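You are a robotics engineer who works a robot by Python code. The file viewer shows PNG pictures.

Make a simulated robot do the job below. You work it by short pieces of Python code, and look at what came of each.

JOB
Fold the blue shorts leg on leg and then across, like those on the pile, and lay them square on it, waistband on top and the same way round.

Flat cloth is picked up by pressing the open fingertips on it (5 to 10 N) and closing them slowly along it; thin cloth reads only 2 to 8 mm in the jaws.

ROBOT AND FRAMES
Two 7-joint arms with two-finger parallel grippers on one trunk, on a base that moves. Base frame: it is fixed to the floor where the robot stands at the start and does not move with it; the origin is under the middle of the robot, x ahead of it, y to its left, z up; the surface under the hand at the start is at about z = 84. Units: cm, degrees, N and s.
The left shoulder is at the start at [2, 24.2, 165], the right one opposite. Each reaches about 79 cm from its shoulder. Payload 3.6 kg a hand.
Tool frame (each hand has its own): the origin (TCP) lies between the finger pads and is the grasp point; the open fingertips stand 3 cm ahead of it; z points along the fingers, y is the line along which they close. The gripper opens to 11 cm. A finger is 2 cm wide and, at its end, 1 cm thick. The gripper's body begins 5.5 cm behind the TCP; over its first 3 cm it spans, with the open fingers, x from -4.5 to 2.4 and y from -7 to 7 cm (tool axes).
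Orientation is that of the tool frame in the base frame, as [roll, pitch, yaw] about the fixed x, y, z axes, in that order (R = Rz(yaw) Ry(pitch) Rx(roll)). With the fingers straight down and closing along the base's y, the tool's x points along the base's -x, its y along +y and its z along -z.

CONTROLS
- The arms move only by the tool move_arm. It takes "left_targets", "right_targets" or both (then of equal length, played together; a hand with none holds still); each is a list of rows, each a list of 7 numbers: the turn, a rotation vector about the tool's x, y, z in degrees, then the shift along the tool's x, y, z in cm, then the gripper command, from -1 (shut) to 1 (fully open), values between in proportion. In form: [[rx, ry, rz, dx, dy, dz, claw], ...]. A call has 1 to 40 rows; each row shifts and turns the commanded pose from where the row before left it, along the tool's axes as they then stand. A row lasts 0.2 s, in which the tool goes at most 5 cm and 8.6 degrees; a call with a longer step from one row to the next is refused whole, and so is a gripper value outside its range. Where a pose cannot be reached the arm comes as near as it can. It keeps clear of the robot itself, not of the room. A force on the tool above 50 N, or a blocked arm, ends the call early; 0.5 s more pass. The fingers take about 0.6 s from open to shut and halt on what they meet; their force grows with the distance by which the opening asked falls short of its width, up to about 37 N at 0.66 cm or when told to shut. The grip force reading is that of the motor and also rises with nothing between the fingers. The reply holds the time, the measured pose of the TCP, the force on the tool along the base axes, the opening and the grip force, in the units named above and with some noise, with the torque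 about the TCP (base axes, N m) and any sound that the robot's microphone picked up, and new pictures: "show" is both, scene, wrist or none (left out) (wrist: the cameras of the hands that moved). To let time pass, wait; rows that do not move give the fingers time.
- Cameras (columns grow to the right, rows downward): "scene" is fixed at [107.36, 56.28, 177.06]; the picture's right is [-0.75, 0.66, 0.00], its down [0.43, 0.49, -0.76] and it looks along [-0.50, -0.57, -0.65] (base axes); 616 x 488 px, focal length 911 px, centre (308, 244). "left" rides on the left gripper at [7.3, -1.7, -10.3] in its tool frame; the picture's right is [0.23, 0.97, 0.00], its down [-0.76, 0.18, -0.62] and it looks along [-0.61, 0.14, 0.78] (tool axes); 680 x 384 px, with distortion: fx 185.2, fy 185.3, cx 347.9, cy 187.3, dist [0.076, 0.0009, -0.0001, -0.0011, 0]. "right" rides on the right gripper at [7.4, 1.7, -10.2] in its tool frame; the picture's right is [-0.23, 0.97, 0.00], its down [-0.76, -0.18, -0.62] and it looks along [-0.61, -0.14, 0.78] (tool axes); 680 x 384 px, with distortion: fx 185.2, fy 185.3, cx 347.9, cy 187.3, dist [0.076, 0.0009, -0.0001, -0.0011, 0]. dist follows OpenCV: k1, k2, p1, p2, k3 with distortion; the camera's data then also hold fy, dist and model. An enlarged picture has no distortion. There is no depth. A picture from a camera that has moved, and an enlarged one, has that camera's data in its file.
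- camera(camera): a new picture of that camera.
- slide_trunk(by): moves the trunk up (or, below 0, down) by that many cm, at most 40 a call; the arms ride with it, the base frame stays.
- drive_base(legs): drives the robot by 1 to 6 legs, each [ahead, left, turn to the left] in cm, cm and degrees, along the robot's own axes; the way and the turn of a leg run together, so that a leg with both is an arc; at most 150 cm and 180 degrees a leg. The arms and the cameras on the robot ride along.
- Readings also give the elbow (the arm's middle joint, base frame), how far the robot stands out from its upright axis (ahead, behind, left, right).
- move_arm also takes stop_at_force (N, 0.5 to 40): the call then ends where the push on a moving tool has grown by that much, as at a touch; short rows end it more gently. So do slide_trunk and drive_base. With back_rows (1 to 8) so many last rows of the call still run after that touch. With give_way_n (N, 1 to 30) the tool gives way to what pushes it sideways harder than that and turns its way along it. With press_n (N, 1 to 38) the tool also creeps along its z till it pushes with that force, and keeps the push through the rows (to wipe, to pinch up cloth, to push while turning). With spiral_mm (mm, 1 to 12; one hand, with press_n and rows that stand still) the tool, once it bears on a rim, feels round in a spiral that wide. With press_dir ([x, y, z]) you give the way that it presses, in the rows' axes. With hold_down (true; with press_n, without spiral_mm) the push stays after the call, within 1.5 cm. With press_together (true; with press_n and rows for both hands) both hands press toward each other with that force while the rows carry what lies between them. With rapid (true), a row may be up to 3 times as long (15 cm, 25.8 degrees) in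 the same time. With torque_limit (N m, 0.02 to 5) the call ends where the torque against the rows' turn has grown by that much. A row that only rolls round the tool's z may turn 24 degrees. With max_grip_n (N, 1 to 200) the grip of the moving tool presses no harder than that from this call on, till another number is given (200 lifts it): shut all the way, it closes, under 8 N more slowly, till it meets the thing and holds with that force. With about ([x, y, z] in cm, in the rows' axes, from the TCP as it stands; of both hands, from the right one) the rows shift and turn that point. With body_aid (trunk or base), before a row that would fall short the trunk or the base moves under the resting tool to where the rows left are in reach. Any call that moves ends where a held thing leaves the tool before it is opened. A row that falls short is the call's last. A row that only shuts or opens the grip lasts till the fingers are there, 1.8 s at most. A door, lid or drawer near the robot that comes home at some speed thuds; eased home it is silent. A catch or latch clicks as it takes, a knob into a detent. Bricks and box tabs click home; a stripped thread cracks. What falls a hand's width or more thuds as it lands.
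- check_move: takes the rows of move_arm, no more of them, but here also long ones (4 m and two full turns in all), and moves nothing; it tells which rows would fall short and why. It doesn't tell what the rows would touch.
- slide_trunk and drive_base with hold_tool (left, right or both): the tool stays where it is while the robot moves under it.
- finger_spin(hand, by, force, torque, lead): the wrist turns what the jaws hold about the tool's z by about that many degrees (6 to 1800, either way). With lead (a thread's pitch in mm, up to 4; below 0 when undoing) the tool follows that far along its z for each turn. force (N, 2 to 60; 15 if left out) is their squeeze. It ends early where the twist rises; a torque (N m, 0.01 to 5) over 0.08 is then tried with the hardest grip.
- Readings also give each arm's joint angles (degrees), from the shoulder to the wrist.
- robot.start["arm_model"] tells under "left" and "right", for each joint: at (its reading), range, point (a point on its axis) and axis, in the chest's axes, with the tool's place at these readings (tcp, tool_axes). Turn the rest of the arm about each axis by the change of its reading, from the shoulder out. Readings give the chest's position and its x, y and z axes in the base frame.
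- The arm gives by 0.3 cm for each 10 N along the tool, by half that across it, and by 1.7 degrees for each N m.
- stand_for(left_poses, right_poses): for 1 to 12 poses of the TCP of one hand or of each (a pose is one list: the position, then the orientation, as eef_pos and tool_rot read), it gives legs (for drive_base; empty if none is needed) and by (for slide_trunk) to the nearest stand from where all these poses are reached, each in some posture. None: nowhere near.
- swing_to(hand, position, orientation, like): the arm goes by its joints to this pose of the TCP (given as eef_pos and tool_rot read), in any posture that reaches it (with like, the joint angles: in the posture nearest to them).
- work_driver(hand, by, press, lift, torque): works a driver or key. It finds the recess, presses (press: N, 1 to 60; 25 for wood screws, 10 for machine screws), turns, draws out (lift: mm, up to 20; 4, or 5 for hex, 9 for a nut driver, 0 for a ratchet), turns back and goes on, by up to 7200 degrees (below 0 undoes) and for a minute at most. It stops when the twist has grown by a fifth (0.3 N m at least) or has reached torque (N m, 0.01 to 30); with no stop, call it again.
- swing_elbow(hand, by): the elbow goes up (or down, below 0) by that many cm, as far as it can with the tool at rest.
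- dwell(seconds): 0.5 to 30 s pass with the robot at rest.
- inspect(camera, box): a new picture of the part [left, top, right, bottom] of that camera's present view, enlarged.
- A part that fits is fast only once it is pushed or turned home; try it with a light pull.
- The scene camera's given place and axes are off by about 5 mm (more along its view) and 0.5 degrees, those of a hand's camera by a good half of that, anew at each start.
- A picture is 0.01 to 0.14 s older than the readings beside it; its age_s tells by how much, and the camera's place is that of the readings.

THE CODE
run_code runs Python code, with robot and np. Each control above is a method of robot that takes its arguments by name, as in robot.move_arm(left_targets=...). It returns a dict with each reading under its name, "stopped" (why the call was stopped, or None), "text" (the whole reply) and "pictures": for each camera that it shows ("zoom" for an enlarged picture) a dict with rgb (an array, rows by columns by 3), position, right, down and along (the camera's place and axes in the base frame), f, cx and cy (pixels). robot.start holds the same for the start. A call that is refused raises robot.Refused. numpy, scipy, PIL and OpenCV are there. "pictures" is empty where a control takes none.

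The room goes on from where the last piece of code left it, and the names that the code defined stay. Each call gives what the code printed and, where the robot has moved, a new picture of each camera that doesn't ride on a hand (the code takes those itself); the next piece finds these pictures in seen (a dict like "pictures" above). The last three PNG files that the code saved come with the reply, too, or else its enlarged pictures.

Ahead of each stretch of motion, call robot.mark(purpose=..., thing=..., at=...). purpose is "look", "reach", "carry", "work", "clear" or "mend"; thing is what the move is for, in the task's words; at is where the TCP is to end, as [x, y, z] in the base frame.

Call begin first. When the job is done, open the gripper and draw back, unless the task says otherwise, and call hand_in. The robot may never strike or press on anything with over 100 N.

Request:
begin()

```text
The code runs in /workdir/runs/start0.
time: 0.0
left_eef_pos: [39.3, 11.55, 118.24]
left_tool_rot: [-179.5, 0.2, 179.8]
left_contact_force: [0.0, 0.0, 0.0]
left_moment: [0.0, 0.0, 0.0]
left_finger_gap: 10.99
left_finger_force: 0.0
left_joint angles: [13.0, -4.9, -17.3, 85.5, 42.4, -123.0, 60.4]
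left_elbow: [11.7, 20.6, 135.4]
right_eef_pos: [36.78, -19.23, 118.2]
right_tool_rot: [-179.7, 0.1, 179.5]
right_contact_force: [0.0, 0.0, 0.0]
right_moment: [0.0, 0.0, 0.0]
right_finger_gap: 10.99
right_finger_force: 0.1
right_joint angles: [6.7, 2.4, -11.4, 95.4, 48.3, -126.7, 57.2]
right_elbow: [8.49, -24.9, 134.29]
trunk travel left (down, up): [-76.3, 0.0]
robot x, y, heading: [0.34, 0.08, -0.0]
stands out: [45.0, 27.0, 30.0, 30.0]
chest position: [0.01, -0.02, 164.96]
chest axes: [[1.0, 0.0, 0.0007], [0.0, 1.0, 0.0], [-0.0007, 0.0, 1.0]]
at 0 s; pictures: scene
```

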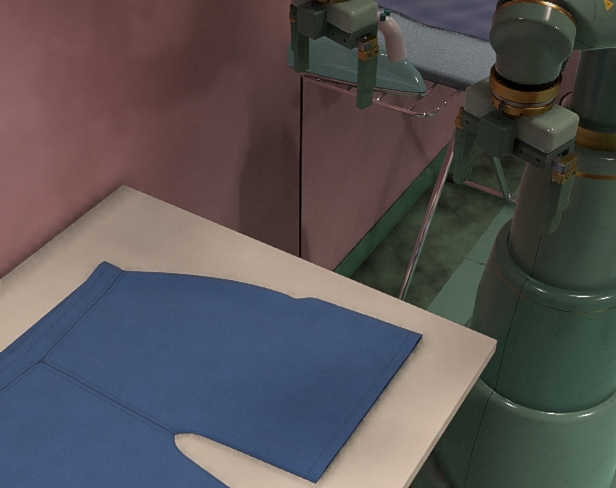

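```python
from PIL import Image
import cv2
print(robot.start.keys())
pics={}
for c in ['scene','left','right']:
    r=robot.camera(camera=c)
    p=r['pictures'][c]; pics[c]=p
    print(c,{k:v for k,v in p.items() if k!='rgb'})
    im=Image.fromarray(p['rgb'])
    im.resize((im.width*2,im.height*2),Image.LANCZOS).save(f'{c}0.png')
print(robot.start['arm_model'])
```

```text
dict_keys(['stopped', 'text', 'time', 'left_eef_pos', 'left_tool_rot', 'left_contact_force', 'left_moment', 'left_finger_gap', 'left_finger_force', 'left_joint angles', 'left_elbow', 'right_eef_pos', 'right_tool_rot', 'right_contact_force', 'right_moment', 'right_finger_gap', 'right_finger_force', 'right_joint angles', 'right_elbow', 'trunk travel left (down, up)', 'robot x, y, heading', 'stands out', 'chest position', 'chest axes', 'pictures', 'arm_model'])
scene {'position': array([107.36,  56.28, 177.06]), 'right': array([-0.7507,  0.6607,  0.    ]), 'down': array([ 0.4305,  0.4891, -0.7586]), 'along': array([-0.5012, -0.5694, -0.6516]), 'f': 910.6, 'cx': 308.0, 'cy': 244.0, 'age_s': 0.1}
left {'position': array([ 31.89,   9.95, 128.47]), 'right': array([-0.223 ,  0.9748, -0.01  ]), 'down': array([0.7606, 0.1805, 0.6235]), 'along': array([ 0.6097,  0.1314, -0.7817]), 'f': 185.2, 'cx': 347.9, 'cy': 187.3, 'fy': 185.3, 'dist': array([ 0.076 ,  0.0009, -0.0001, -0.0011,  0.    ]), 'model': 'radial', 'age_s': 0.119}
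right {'position': array([ 29.35, -17.45, 128.42]), 'right': array([ 0.2371,  0.9714, -0.0043]), 'down': array([ 0.7583, -0.1823,  0.6259]), 'along': array([ 0.6072, -0.1517, -0.7799]), 'f': 185.2, 'cx': 347.9, 'cy': 187.3, 'fy': 185.3, 'dist': array([ 0.076 ,  0.0009, -0.0001, -0.0011,  0.    ]), 'model': 'radial', 'age_s': 0.113}
{'left': {'at': [13.04, -4.93, -17.25, 85.5, 42.41, -123.04, 60.38], 'range': [[-66.0, 170.0], [-23.0, 147.0], [-147.0, 147.0], [2.0, 144.0], [-164.0, 164.0], [-164.0, 164.0], [-172.0, 172.0]], 'point': [[1.95, 17.37, 0.03], [1.95, 24.18, 0.02], [4.06, 23.37, -9.06], [11.67, 20.63, -29.55], [20.77, 17.67, -30.92], [39.17, 11.77, -27.72], [39.18, 11.72, -33.22]], 'axis': [[0.0, -1.0, 0.0], [0.9741, 0.0, 0.2259], [-0.2251, 0.086, 0.9705], [-0.3075, -0.9515, 0.013], [-0.9394, 0.3013, -0.1636], [-0.7551, -0.4211, 0.5026], [-0.0022, 0.0096, 1.0]], 'slides': [False, False, False, False, False, False, False], 'tcp': [39.21, 11.59, -46.72], 'tool_axes': [[-1.0, 0.0027, -0.0022], [0.0027, 1.0, -0.0096], [0.0022, -0.0096, -1.0]]}, 'right': {'at': [6.68, 2.35, -11.45, 95.41, 48.31, -126.73, 57.21], 'range': [[-66.0, 170.0], [-23.0, 147.0], [-147.0, 147.0], [2.0, 144.0], [-164.0, 164.0], [-164.0, 164.0], [-172.0, 172.0]], 'point': [[1.95, -17.36, 0.03], [1.95, -24.17, 0.03], [3.04, -24.55, -9.26], [8.43, -24.87, -30.63], [17.87, -23.08, -31.64], [36.65, -19.14, -27.74], [36.67, -19.16, -33.24]], 'axis': [[0.0, -1.0, 0.0], [-0.9932, 0.0, -0.1166], [0.1165, -0.0411, -0.9923], [0.1924, -0.9793, 0.0631], [0.9591, 0.2013, 0.1992], [0.7249, -0.4777, -0.4963], [0.002, -0.005, -1.0]], 'slides': [False, False, False, False, False, False, False], 'tcp': [36.69, -19.23, -46.74], 'tool_axes': [[-1.0, 0.0086, -0.0021], [0.0086, 1.0, -0.005], [0.002, -0.005, -1.0]]}}
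at 0 s; pictures: scene0.png, left0.png, right0.png
```

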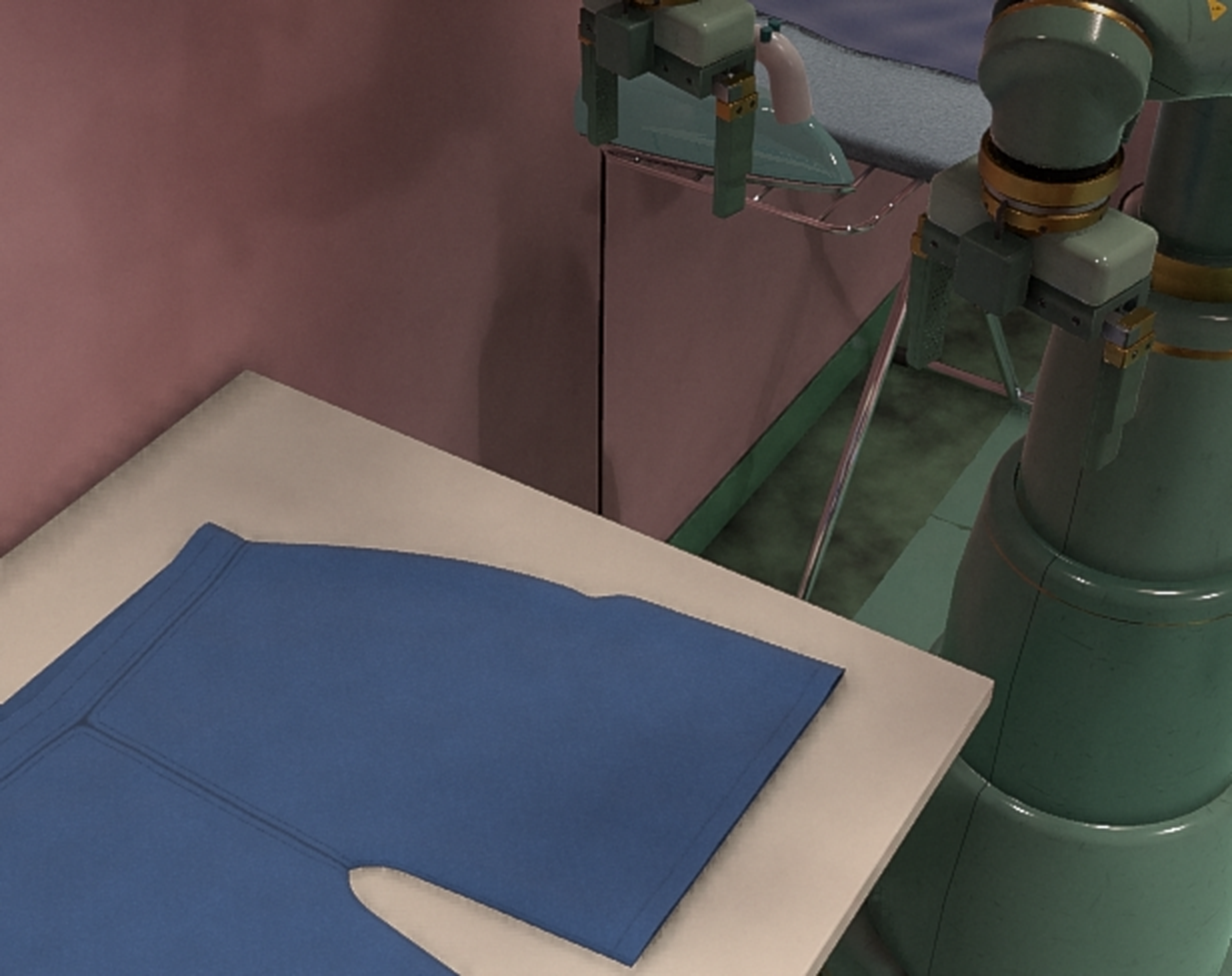

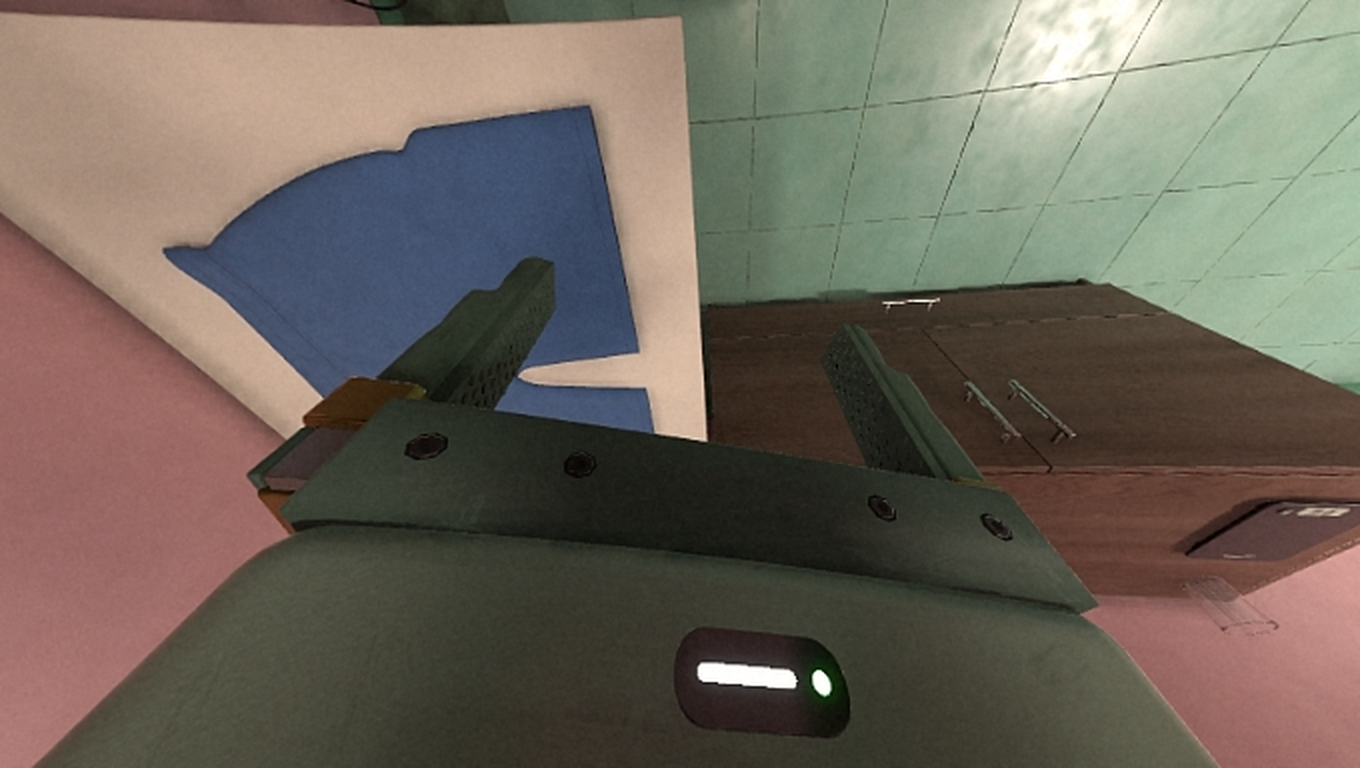

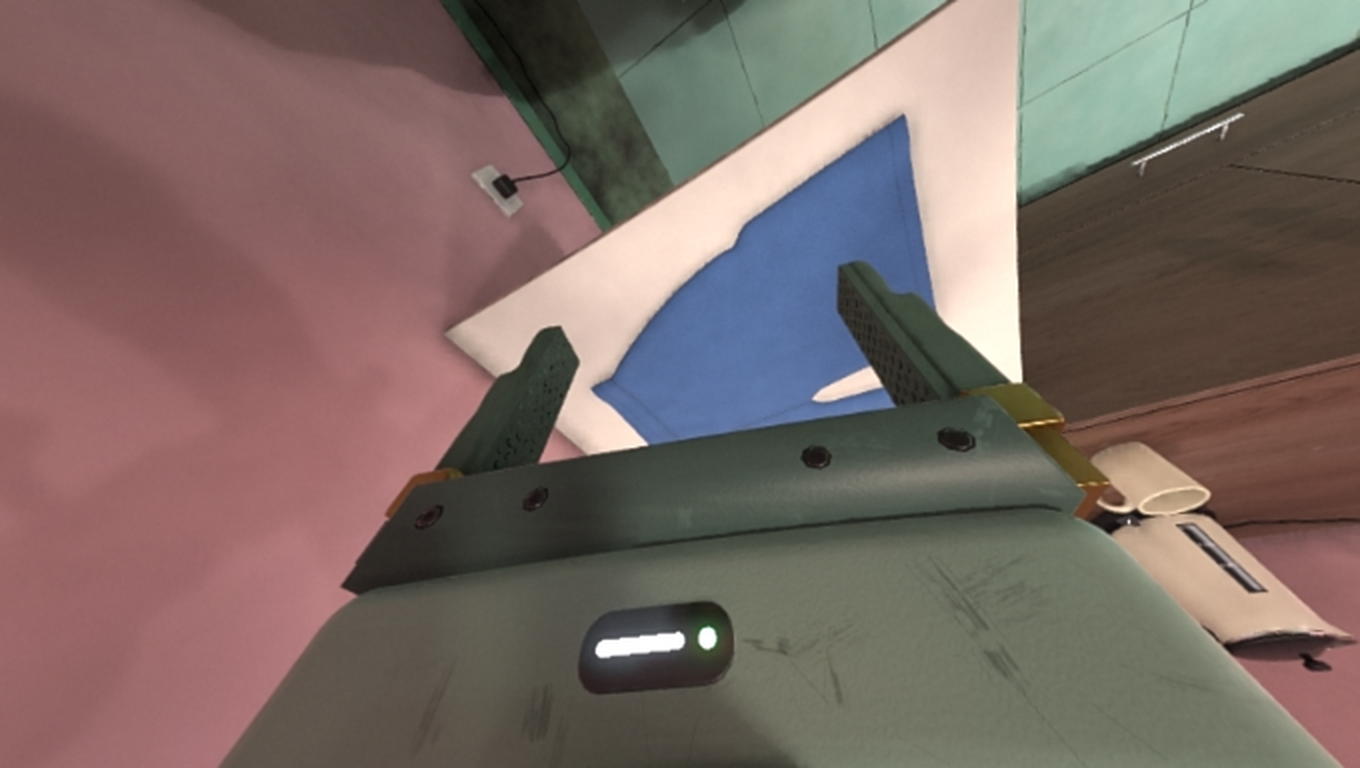

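```python
from scipy.spatial.transform import Rotation as Rot
from PIL import ImageDraw
def ray(p,u,v):
    if 'dist' in p and p.get('dist') is not None:
        K=np.array([[p['f'],0,p['cx']],[0,p.get('fy',p['f']),p['cy']],[0,0,1]])
        x,y=cv2.undistortPointsIter(np.array([[[u,v]]],float),K,np.array(p['dist'],float),None,None,(3,100,1e-9))[0,0]
    else:
        x=(u-p['cx'])/p['f']; y=(v-p['cy'])/p['f']
    d=x*np.array(p['right'])+y*np.array(p['down'])+np.array(p['along'])
    return np.array(p['position']),d/np.linalg.norm(d)
def hit(p,u,v,z=84):
    o,d=ray(p,u,v); return o+d*(z-o[2])/d[2]
def proj(p,P):
    P=np.asarray(P,float)-p['position']
    X=P@p['right'];Y=P@p['down'];Z=P@p['along']
    Zs=np.where(Z>1e-3,Z,np.nan)
    x=X/Zs;y=Y/Zs
    if p.get('dist') is not None:
        k1,k2,p1,p2,k3=p['dist']; r2=x*x+y*y
        f=1+k1*r2+k2*r2*r2+k3*r2**3
        x,y=x*f+2*p1*x*y+p2*(r2+2*x*x), y*f+p1*(r2+2*y*y)+2*p2*x*y
    return np.stack([x*p['f']+p['cx'],y*p.get('fy',p['f'])+p['cy']],-1)
def ortho(p,z=84,xr=(10,120),yr=(-60,40),s=10,grid=True):
    # image up = +x, image left = +y
    xs=np.arange(xr[1],xr[0],-1/s); ys=np.arange(yr[1],yr[0],-1/s)
    X,Y=np.meshgrid(xs,ys,indexing='ij')
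    uv=np.nan_to_num(proj(p,np.stack([X,Y,np.full_like(X,z)],-1)),nan=-10).astype(np.float32)
    im=Image.fromarray(cv2.remap(p['rgb'],uv[...,0],uv[...,1],cv2.INTER_CUBIC))
    if grid:
        d=ImageDraw.Draw(im,'RGBA')
        for x in range(int(np.ceil(xr[0]/10)*10),int(xr[1])+1,10):
            r=(xr[1]-x)*s; d.line([(0,r),(im.width,r)],fill=(255,255,0,90)); d.text((2,r+1),f'x{x}',fill=(255,255,0,255))
        for y in range(int(np.ceil(yr[0]/10)*10),int(yr[1])+1,10):
            c=(yr[1]-y)*s; d.line([(c,0),(c,im.height)],fill=(255,255,0,90)); d.text((c+2,12),f'y{y}',fill=(255,255,0,255))
    return im
def tri(obs):
    A=np.zeros((3,3));b=np.zeros(3)
    for p,u,v in obs:
        o,d=ray(p,u,v); M=np.eye(3)-np.outer(d,d); A+=M;b+=M@o
    P=np.linalg.solve(A,b)
    return P,[round(float(np.linalg.norm(np.cross(P-ray(*o)[0],ray(*o)[1]))),2) for o in obs]
for c in pics: ortho(pics[c]).save(f'o_{c}.png')
S,L,R=pics['scene'],pics['left'],pics['right']
print('hem corner',tri([(S,422.5,335),(L,295,53),(R,452.5,57.5)]))
print('waist corner',tri([(S,103.5,261),(L,82,125),(R,296.5,194)]))
print('table corner',tri([(S,496.5,341),(L,340.5,8.5)]))
print('table corner2',tri([(S,123.5,185),(R,222.5,166.5)]))
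print('crotch',tri([(S,175,438),(L,259,188),(R,406.5,199)]))
print('in hem',tri([(S,316.5,483),(L,319,176)]))
```

```text
hem corner (array([37.33391002,  0.57151883, 84.69802902]), [0.21, 0.3, 0.46])
waist corner (array([ 62.21945543, -42.19598734,  84.86886589]), [0.26, 0.42, 0.18])
table corner (array([29.47158265,  7.71079788, 83.63493376]), [0.03, 0.03])
table corner2 (array([ 48.87699723, -57.89005364,  83.6576496 ]), [0.15, 0.15])
crotch (array([73.07042281, -8.69103845, 83.77873214]), [0.48, 0.25, 0.24])
in hem (array([64.21255815,  8.48031091, 84.06663482]), [0.25, 0.25])
at 0 s; pictures: o_scene.png, o_left.png, o_right.png
```

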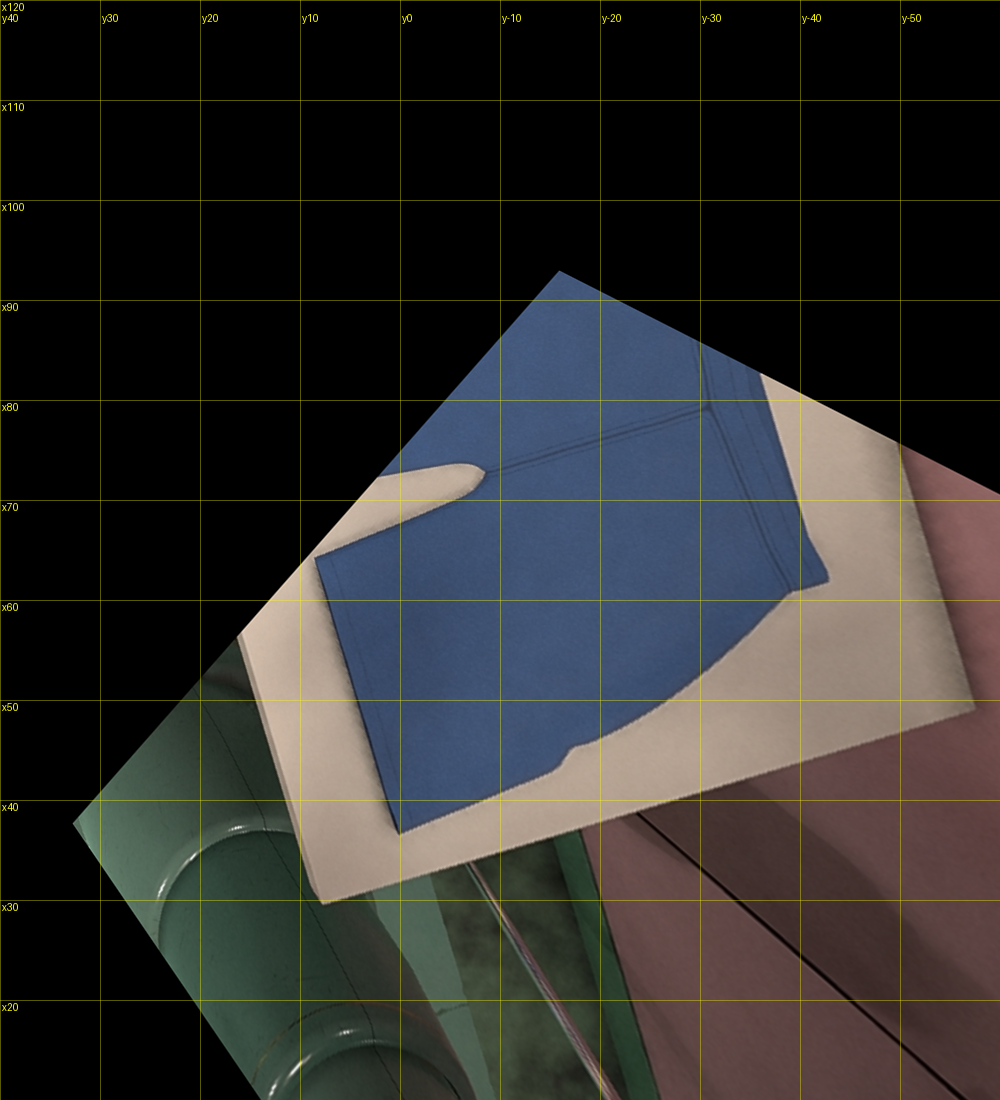

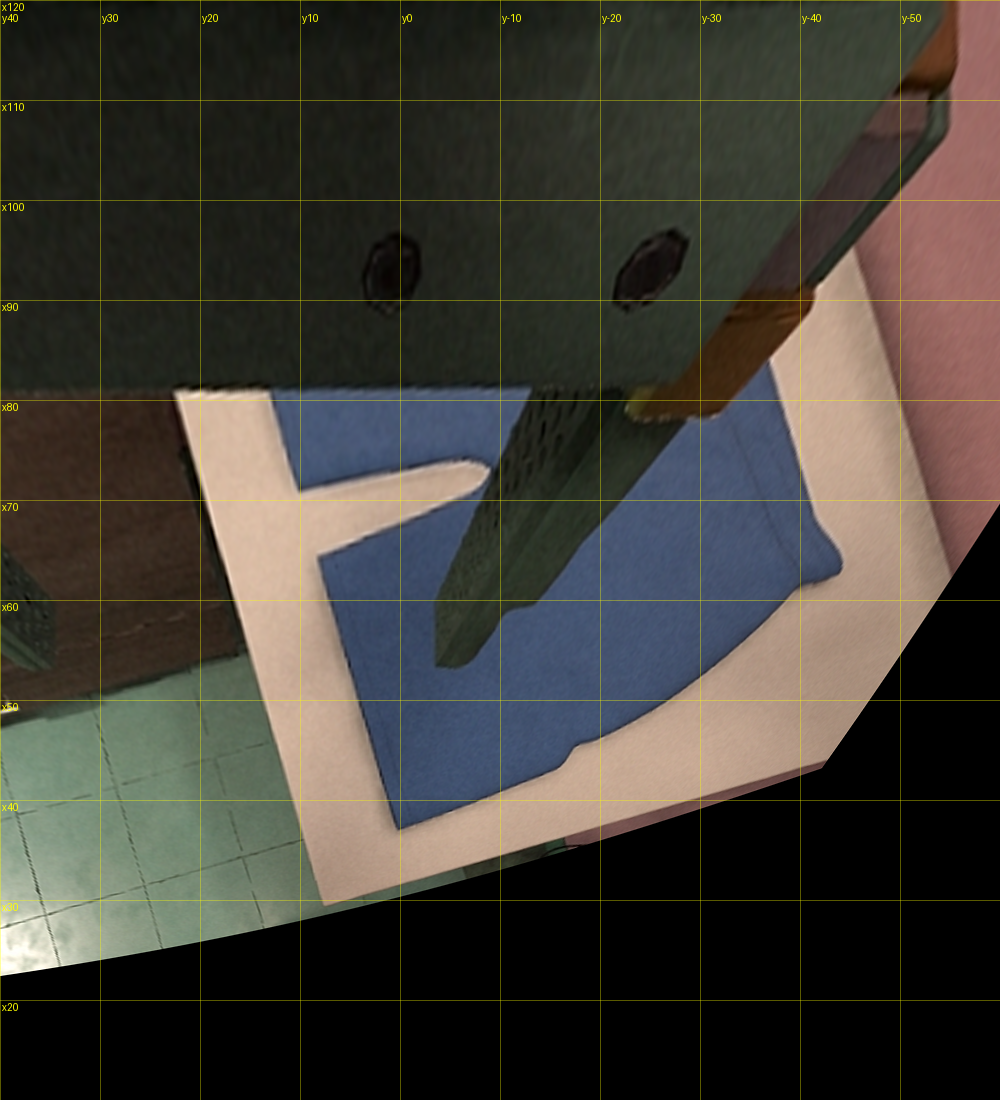

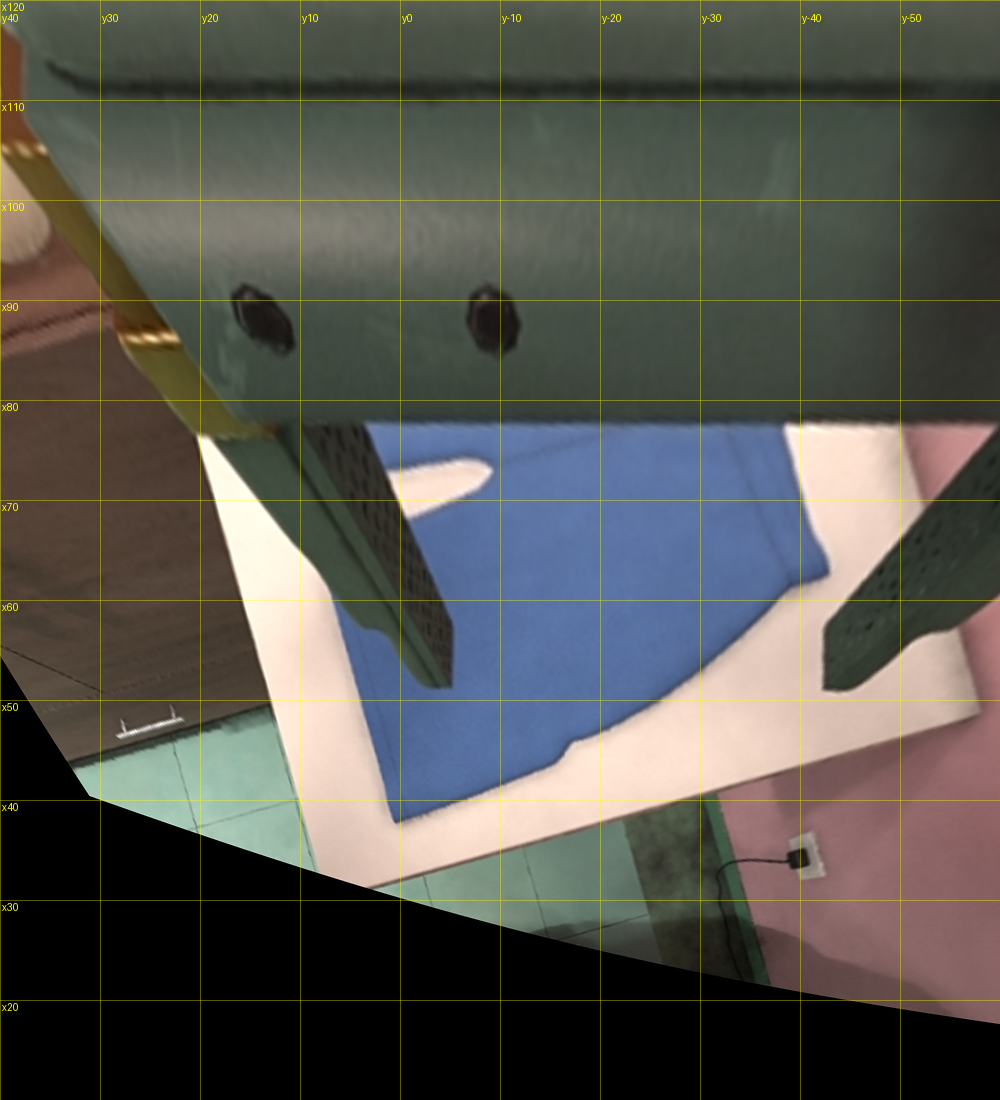

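```python
ortho(L,z=0,xr=(-60,220),yr=(-120,220),s=3.5).save('f_left.png')
ortho(R,z=0,xr=(-60,220),yr=(-120,220),s=3.5).save('f_right.png')
for uv in [(352,152),(440,147),(542,140)]: print(hit(L,*uv,z=0))
for uv in [(511,101),(679,25)]: print(hit(R,*uv,z=0))
for uv in [(340.5,8.5),(346,100),(353.5,218)]: print('front',hit(L,*uv,z=83.7))
for uv in [(509,5),(511,190)]: print('frontR',hit(R,*uv,z=83.7))
for uv in [(496.5,341),(408,487),(123.5,185),(0,278)]: print('S',hit(S,*uv,z=83.7))
r=robot.inspect(camera='right',box=[480,150,680,384])
Image.fromarray(r['pictures']['zoom']['rgb']).save('z.png')
```

```text
[97.56483018 26.88253389  0.        ]
[79.24423041 89.34896063  0.        ]
[ 60.83943973 152.12027577   0.        ]
[86.69554464 71.45317297  0.        ]
[ 71.76889318 129.50201734   0.        ]
front [29.49244605  7.68509799 83.7       ]
front [42.73726997 11.54467017 83.7       ]
front [79.94472023 22.52479952 83.7       ]
frontR [33.36180372  8.41850834 83.7       ]
frontR [76.47268584 20.62679727 83.7       ]
S [29.50887721  7.77384529 83.7       ]
S [56.11722212 16.23495618 83.7       ]
S [ 48.93859254 -57.61450754  83.7       ]
S [ 75.6126635 -50.0814844  83.7      ]
at 0 s; pictures: f_left.png, f_right.png, z.png
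```

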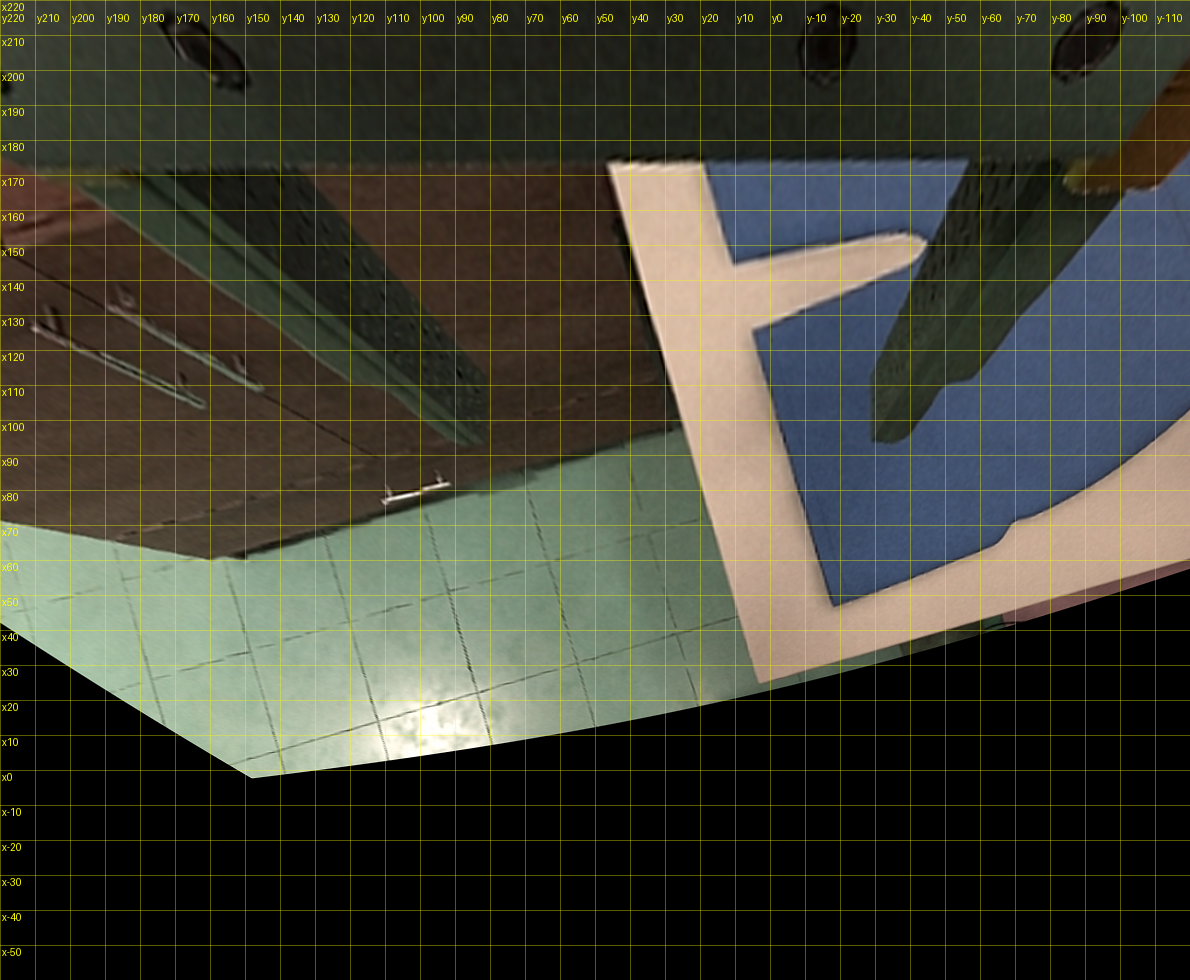

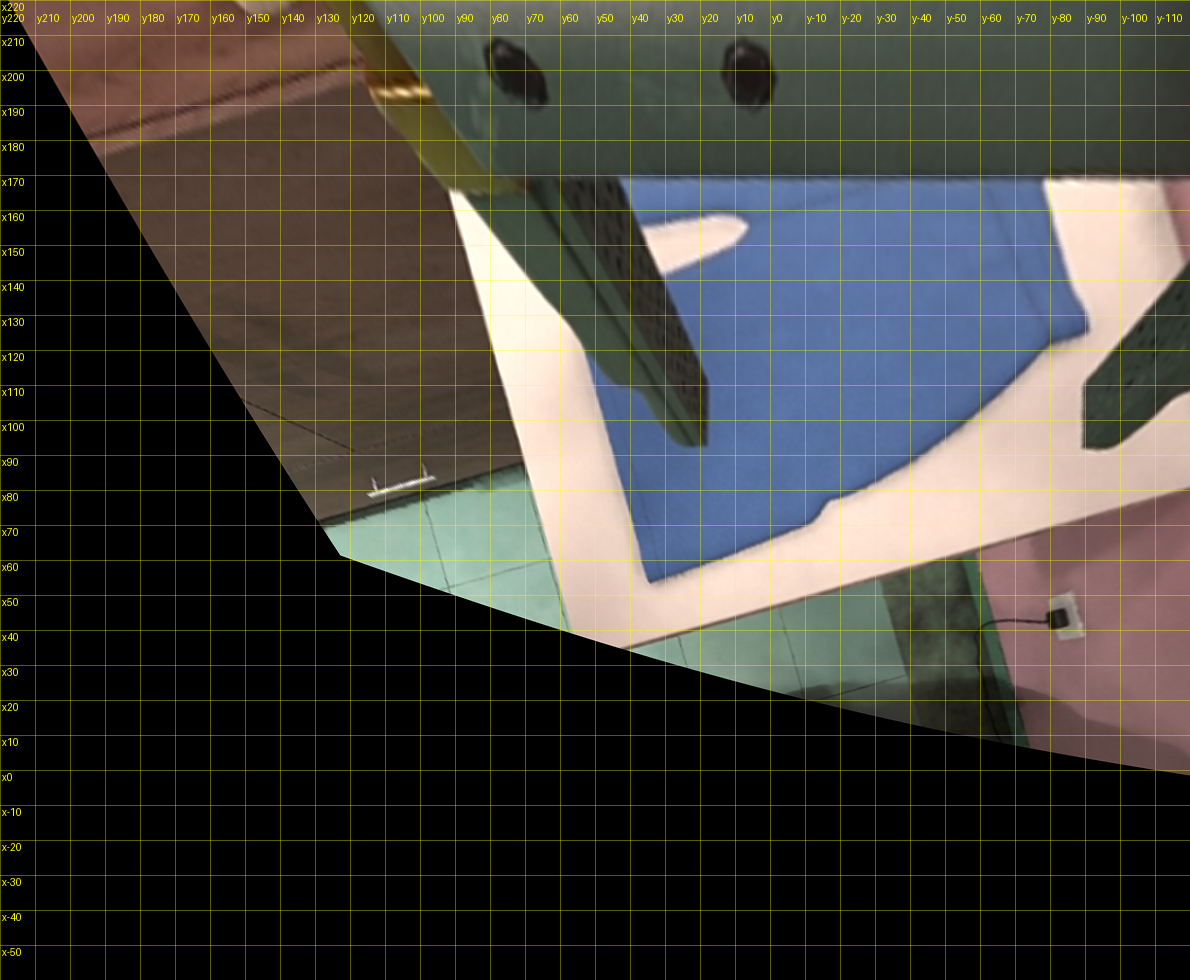

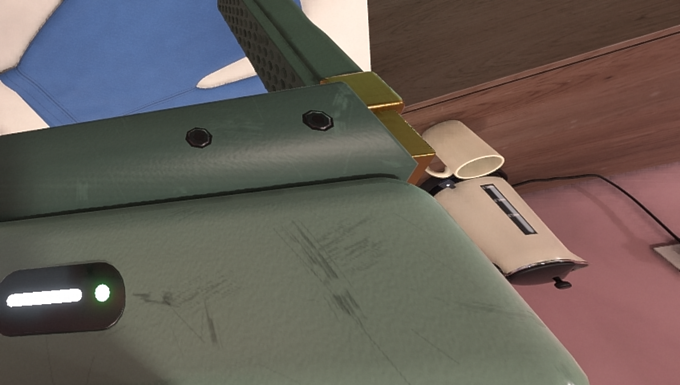

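```python
def zoom(cam,box,name,scale=1.5):
    r=robot.inspect(camera=cam,box=[int(b) for b in box]); p=r['pictures']['zoom']
    im=Image.fromarray(p['rgb']); im.resize((int(im.width*scale),int(im.height*scale)),Image.LANCZOS).save(name)
    return p
z1=zoom('scene',[330,0,530,158],'z1.png')
z2=zoom('scene',[0,240,200,400],'z2.png')
z3=zoom('left',[480,200,680,384],'z3.png')
print({k:v for k,v in z3.items() if k!='rgb'})
```

```text
{'position': array([ 31.89,   9.95, 128.47]), 'right': array([-0.223 ,  0.9748, -0.01  ]), 'down': array([0.7606, 0.1805, 0.6235]), 'along': array([ 0.6097,  0.1314, -0.7817]), 'f': 425.4, 'cx': -71.8, 'cy': -25.0, 'age_s': 0.119}
at 0 s; pictures: z1.png, z2.png, z3.png
```

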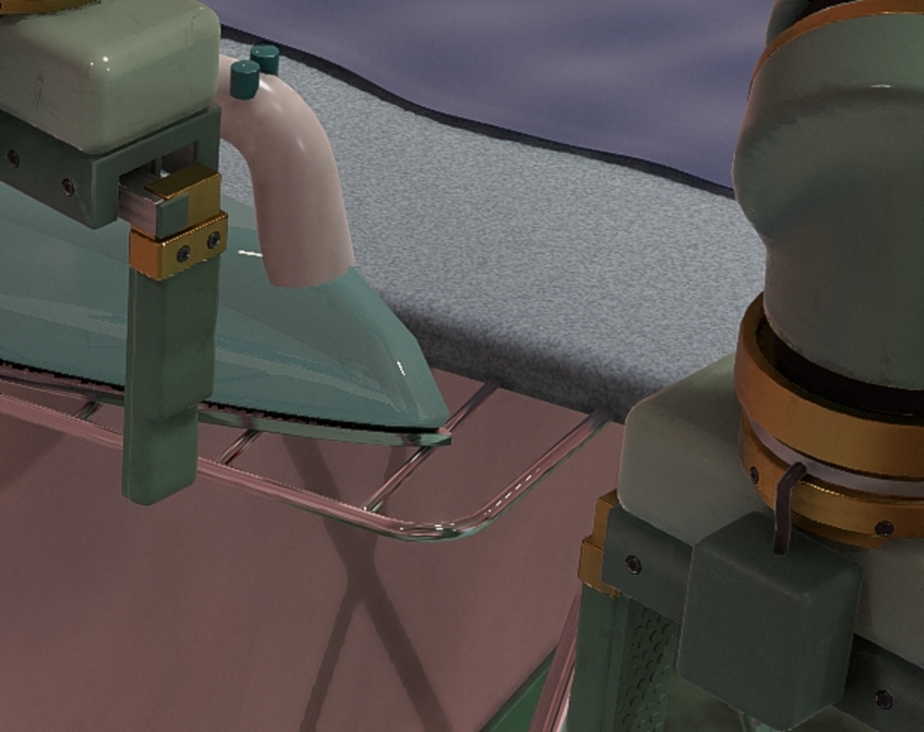

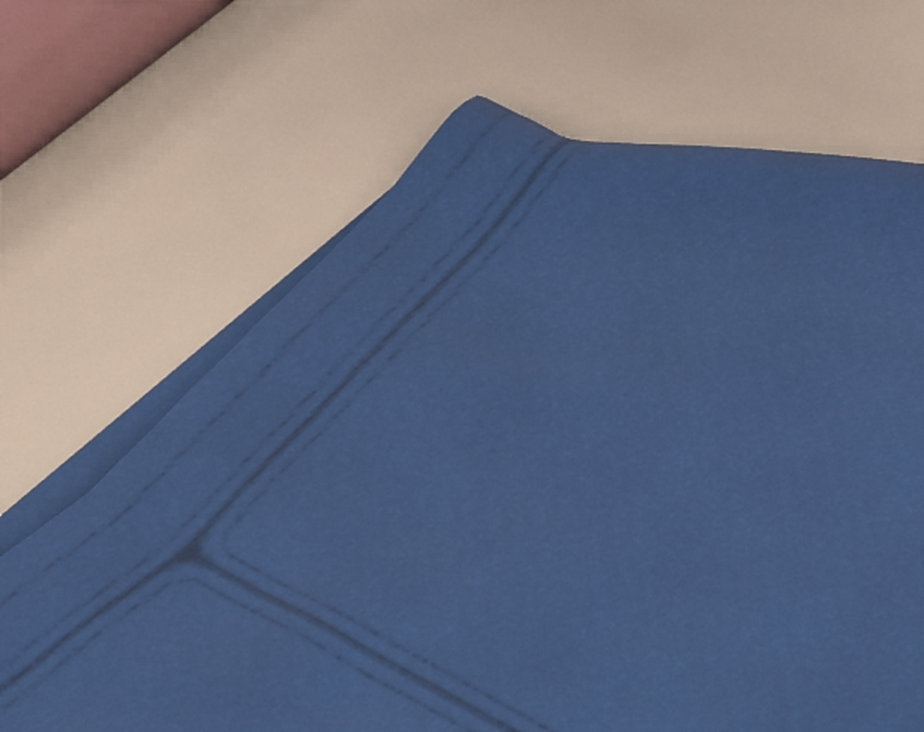

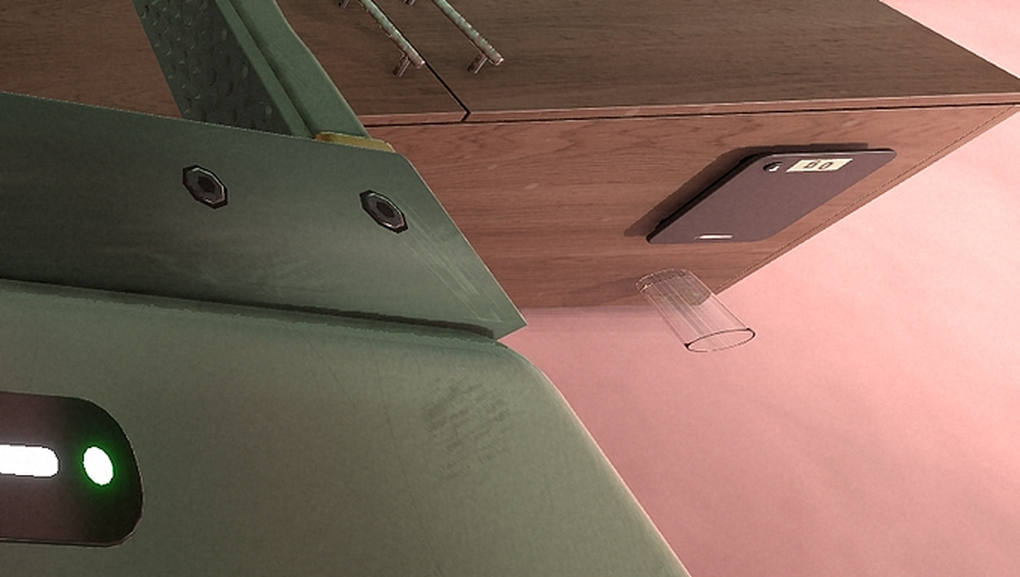

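```python
from scipy.spatial.transform import Slerp
st=dict(robot.start)
def upd(r):
    global st
    st=r; return r
def pose(h,r=None):
    r=r or st
    return np.array(r[h+'_eef_pos'],float), Rot.from_euler('xyz',r[h+'_tool_rot'],degrees=True)
def rows_from(p0,R0,seq):
    rows=[];p,Rr=p0,R0
    for q,Q,g in seq:
        rows.append([*(Rr.inv()*Q).as_rotvec(degrees=True),*Rr.inv().apply(np.array(q)-p),float(g)])
        p,Rr=np.array(q,float),Q
    return [[float(x) for x in r] for r in rows]
def line(p0,R0,p1,R1,n,g0,g1=None,ease=False):
    g1=g0 if g1 is None else g1
    sl=Slerp([0,1],Rot.concatenate([R0,R1]));out=[]
    for i in range(1,n+1):
        t=i/n
        if ease: t=0.5*t+0.5*(3*t*t-2*t**3)
        out.append((np.array(p0)+(np.array(p1)-np.array(p0))*t,sl(t),g0+(g1-g0)*t))
    return out
def brief(r):
    print('t',r.get('time'),'stopped',r.get('stopped'))
    for h in('left','right'):
        print(h,r[h+'_eef_pos'],r[h+'_tool_rot'],'F',r[h+'_contact_force'],'gap',r[h+'_finger_gap'],'gf',r[h+'_finger_force'],'elb',r[h+'_elbow'],'q',r[h+'_joint angles'])
    print('base',r['robot x, y, heading'],'chest',r['chest position'],r['chest axes'][0],r['trunk travel left (down, up)'],r['stands out'])
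def save(p,name,s=2,flip=False):
    im=Image.fromarray(p['rgb'])
    if flip: im=im.rotate(180)
    im.resize((int(im.width*s),int(im.height*s)),Image.LANCZOS).save(name)
p0,R0=pose('left')
p1=np.array([50,11.5,122.]); R1=Rot.from_euler('y',-32,degrees=True)*R0
rows=rows_from(p0,R0,line(p0,R0,p1,R1,5,1))
print(robot.check_move(left_targets=rows)['text'])
robot.mark(purpose='look',thing='the pile',at=p1.tolist())
r=upd(robot.move_arm(left_targets=rows,show='wrist')); brief(r)
L1=r['pictures']['left']; save(L1,'l1.png',flip=True)
ortho(L1,xr=(30,190),yr=(-60,80),s=7).save('o1.png')
```

```text
every row is in reach
t 1.6 stopped None
left [49.95, 11.53, 122.02] [-179.5, 32.2, 179.8] F [-1.4, 0.2, 0.9] gap 10.99 gf 0.1 elb [14.22, 25.09, 136.19] q [18.3, 4.4, -29.0, 85.5, 21.8, -84.3, 54.2]
right [36.8, -19.25, 118.16] [-179.7, 0.1, 179.5] F [-0.1, -0.1, -0.1] gap 10.99 gf 0.0 elb [8.49, -24.9, 134.29] q [6.7, 2.4, -11.5, 95.3, 48.3, -126.6, 57.2]
base [0.34, 0.08, -0.0] chest [0.0, -0.03, 164.96] [1.0, 0.0, 0.0008] [-76.3, 0.0] [52.0, 27.0, 32.0, 30.0]
at 2 s; pictures: scene, l1.png, o1.png
```

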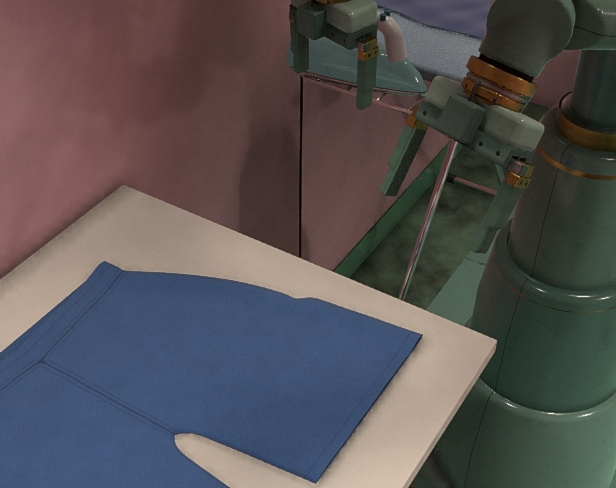

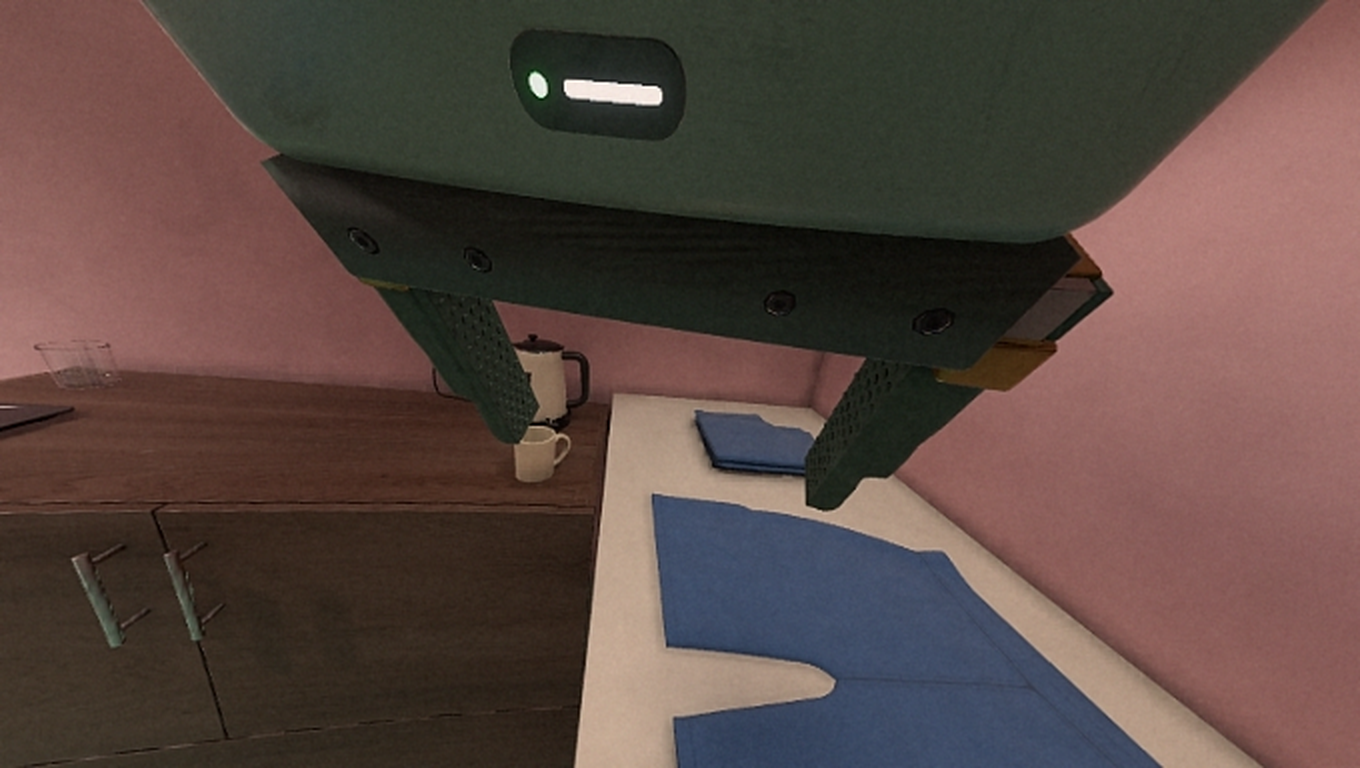

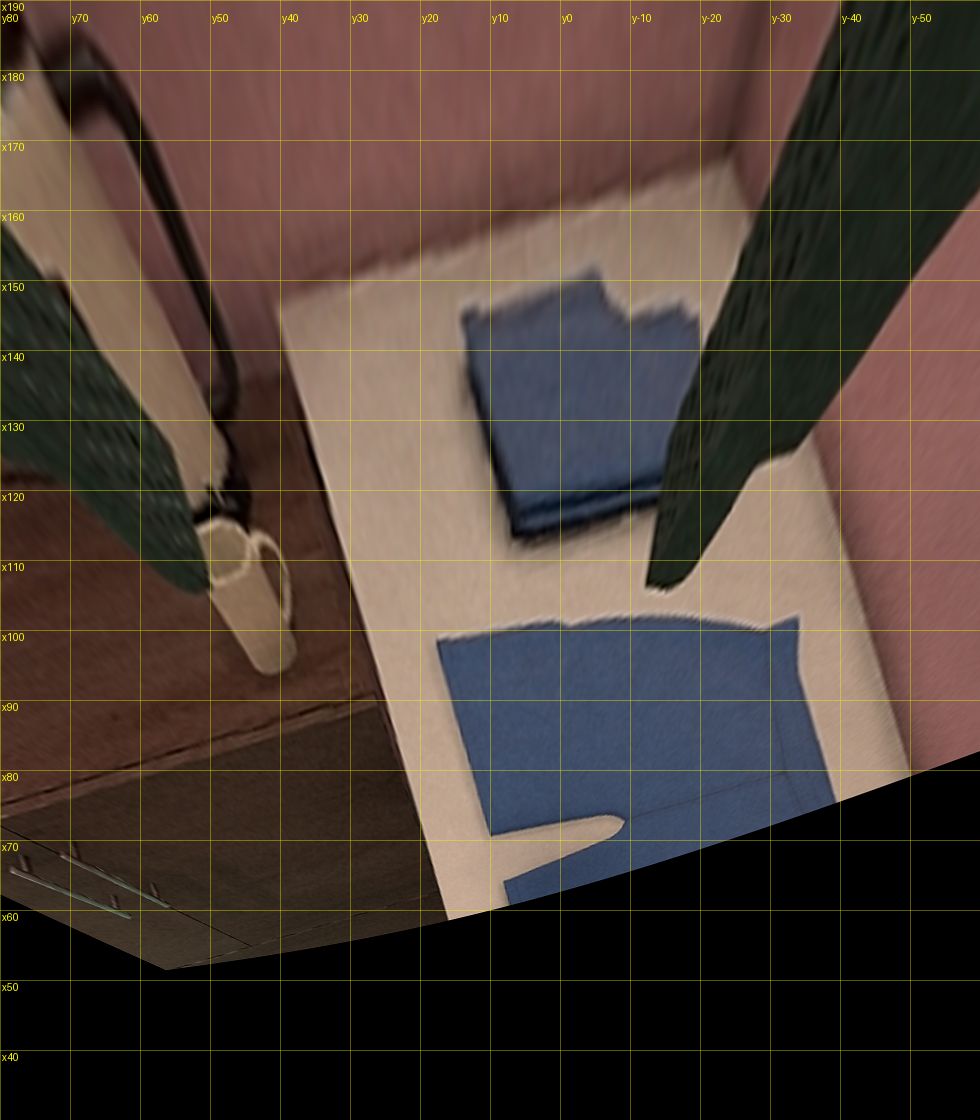

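```python
def zoomf(cam,box,name,scale=2):
    r=robot.inspect(camera=cam,box=[int(b) for b in box]); p=r['pictures']['zoom']
    save(p,name,scale,flip=True); return p
zp=zoomf('left',[245,125,355,195],'zp.png')
zw=zoomf('left',[200,20,440,200],'zw.png')
# table frame: u along the front edge (away from start), v from the front edge toward the wall
TH=np.radians(16.4); O=np.array([29.5,7.7]); U=np.array([np.cos(TH),np.sin(TH)]); V=np.array([np.sin(TH),-np.cos(TH)])
def T2B(u,v,z): 
    xy=O+u*U+v*V; return np.array([xy[0],xy[1],z])
def B2T(P):
    d=np.array(P[:2])-O; return np.array([d@U,d@V,P[2]])
def orthoT(p,z=84,ur=(-5,135),vr=(-10,75),s=9,grid=True,step=10):
    # as seen from the table's front: up = +v (wall), left = +u
    vs=np.arange(vr[1],vr[0],-1/s); us=np.arange(ur[1],ur[0],-1/s)
    Vv,Uu=np.meshgrid(vs,us,indexing='ij')
    P=np.stack([O[0]+Uu*U[0]+Vv*V[0],O[1]+Uu*U[1]+Vv*V[1],np.full_like(Uu,z)],-1)
    uv=np.nan_to_num(proj(p,P),nan=-10).astype(np.float32)
    im=Image.fromarray(cv2.remap(p['rgb'],uv[...,0],uv[...,1],cv2.INTER_CUBIC))
    if grid:
        d=ImageDraw.Draw(im,'RGBA')
        for v in range(int(np.ceil(vr[0]/step)*step),int(vr[1])+1,step):
            r=(vr[1]-v)*s; d.line([(0,r),(im.width,r)],fill=(255,255,0,70)); d.text((2,r+1),f'v{v}',fill=(255,255,0,255))
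        for u in range(int(np.ceil(ur[0]/step)*step),int(ur[1])+1,step):
            c=(ur[1]-u)*s; d.line([(c,0),(c,im.height)],fill=(255,255,0,70)); d.text((c+2,12),f'u{u}',fill=(255,255,0,255))
    return im
orthoT(zp,z=87,ur=(70,125),vr=(10,65),s=18).save('op.png')
```

```text
at 2 s; pictures: zp.png, zw.png, op.png
```

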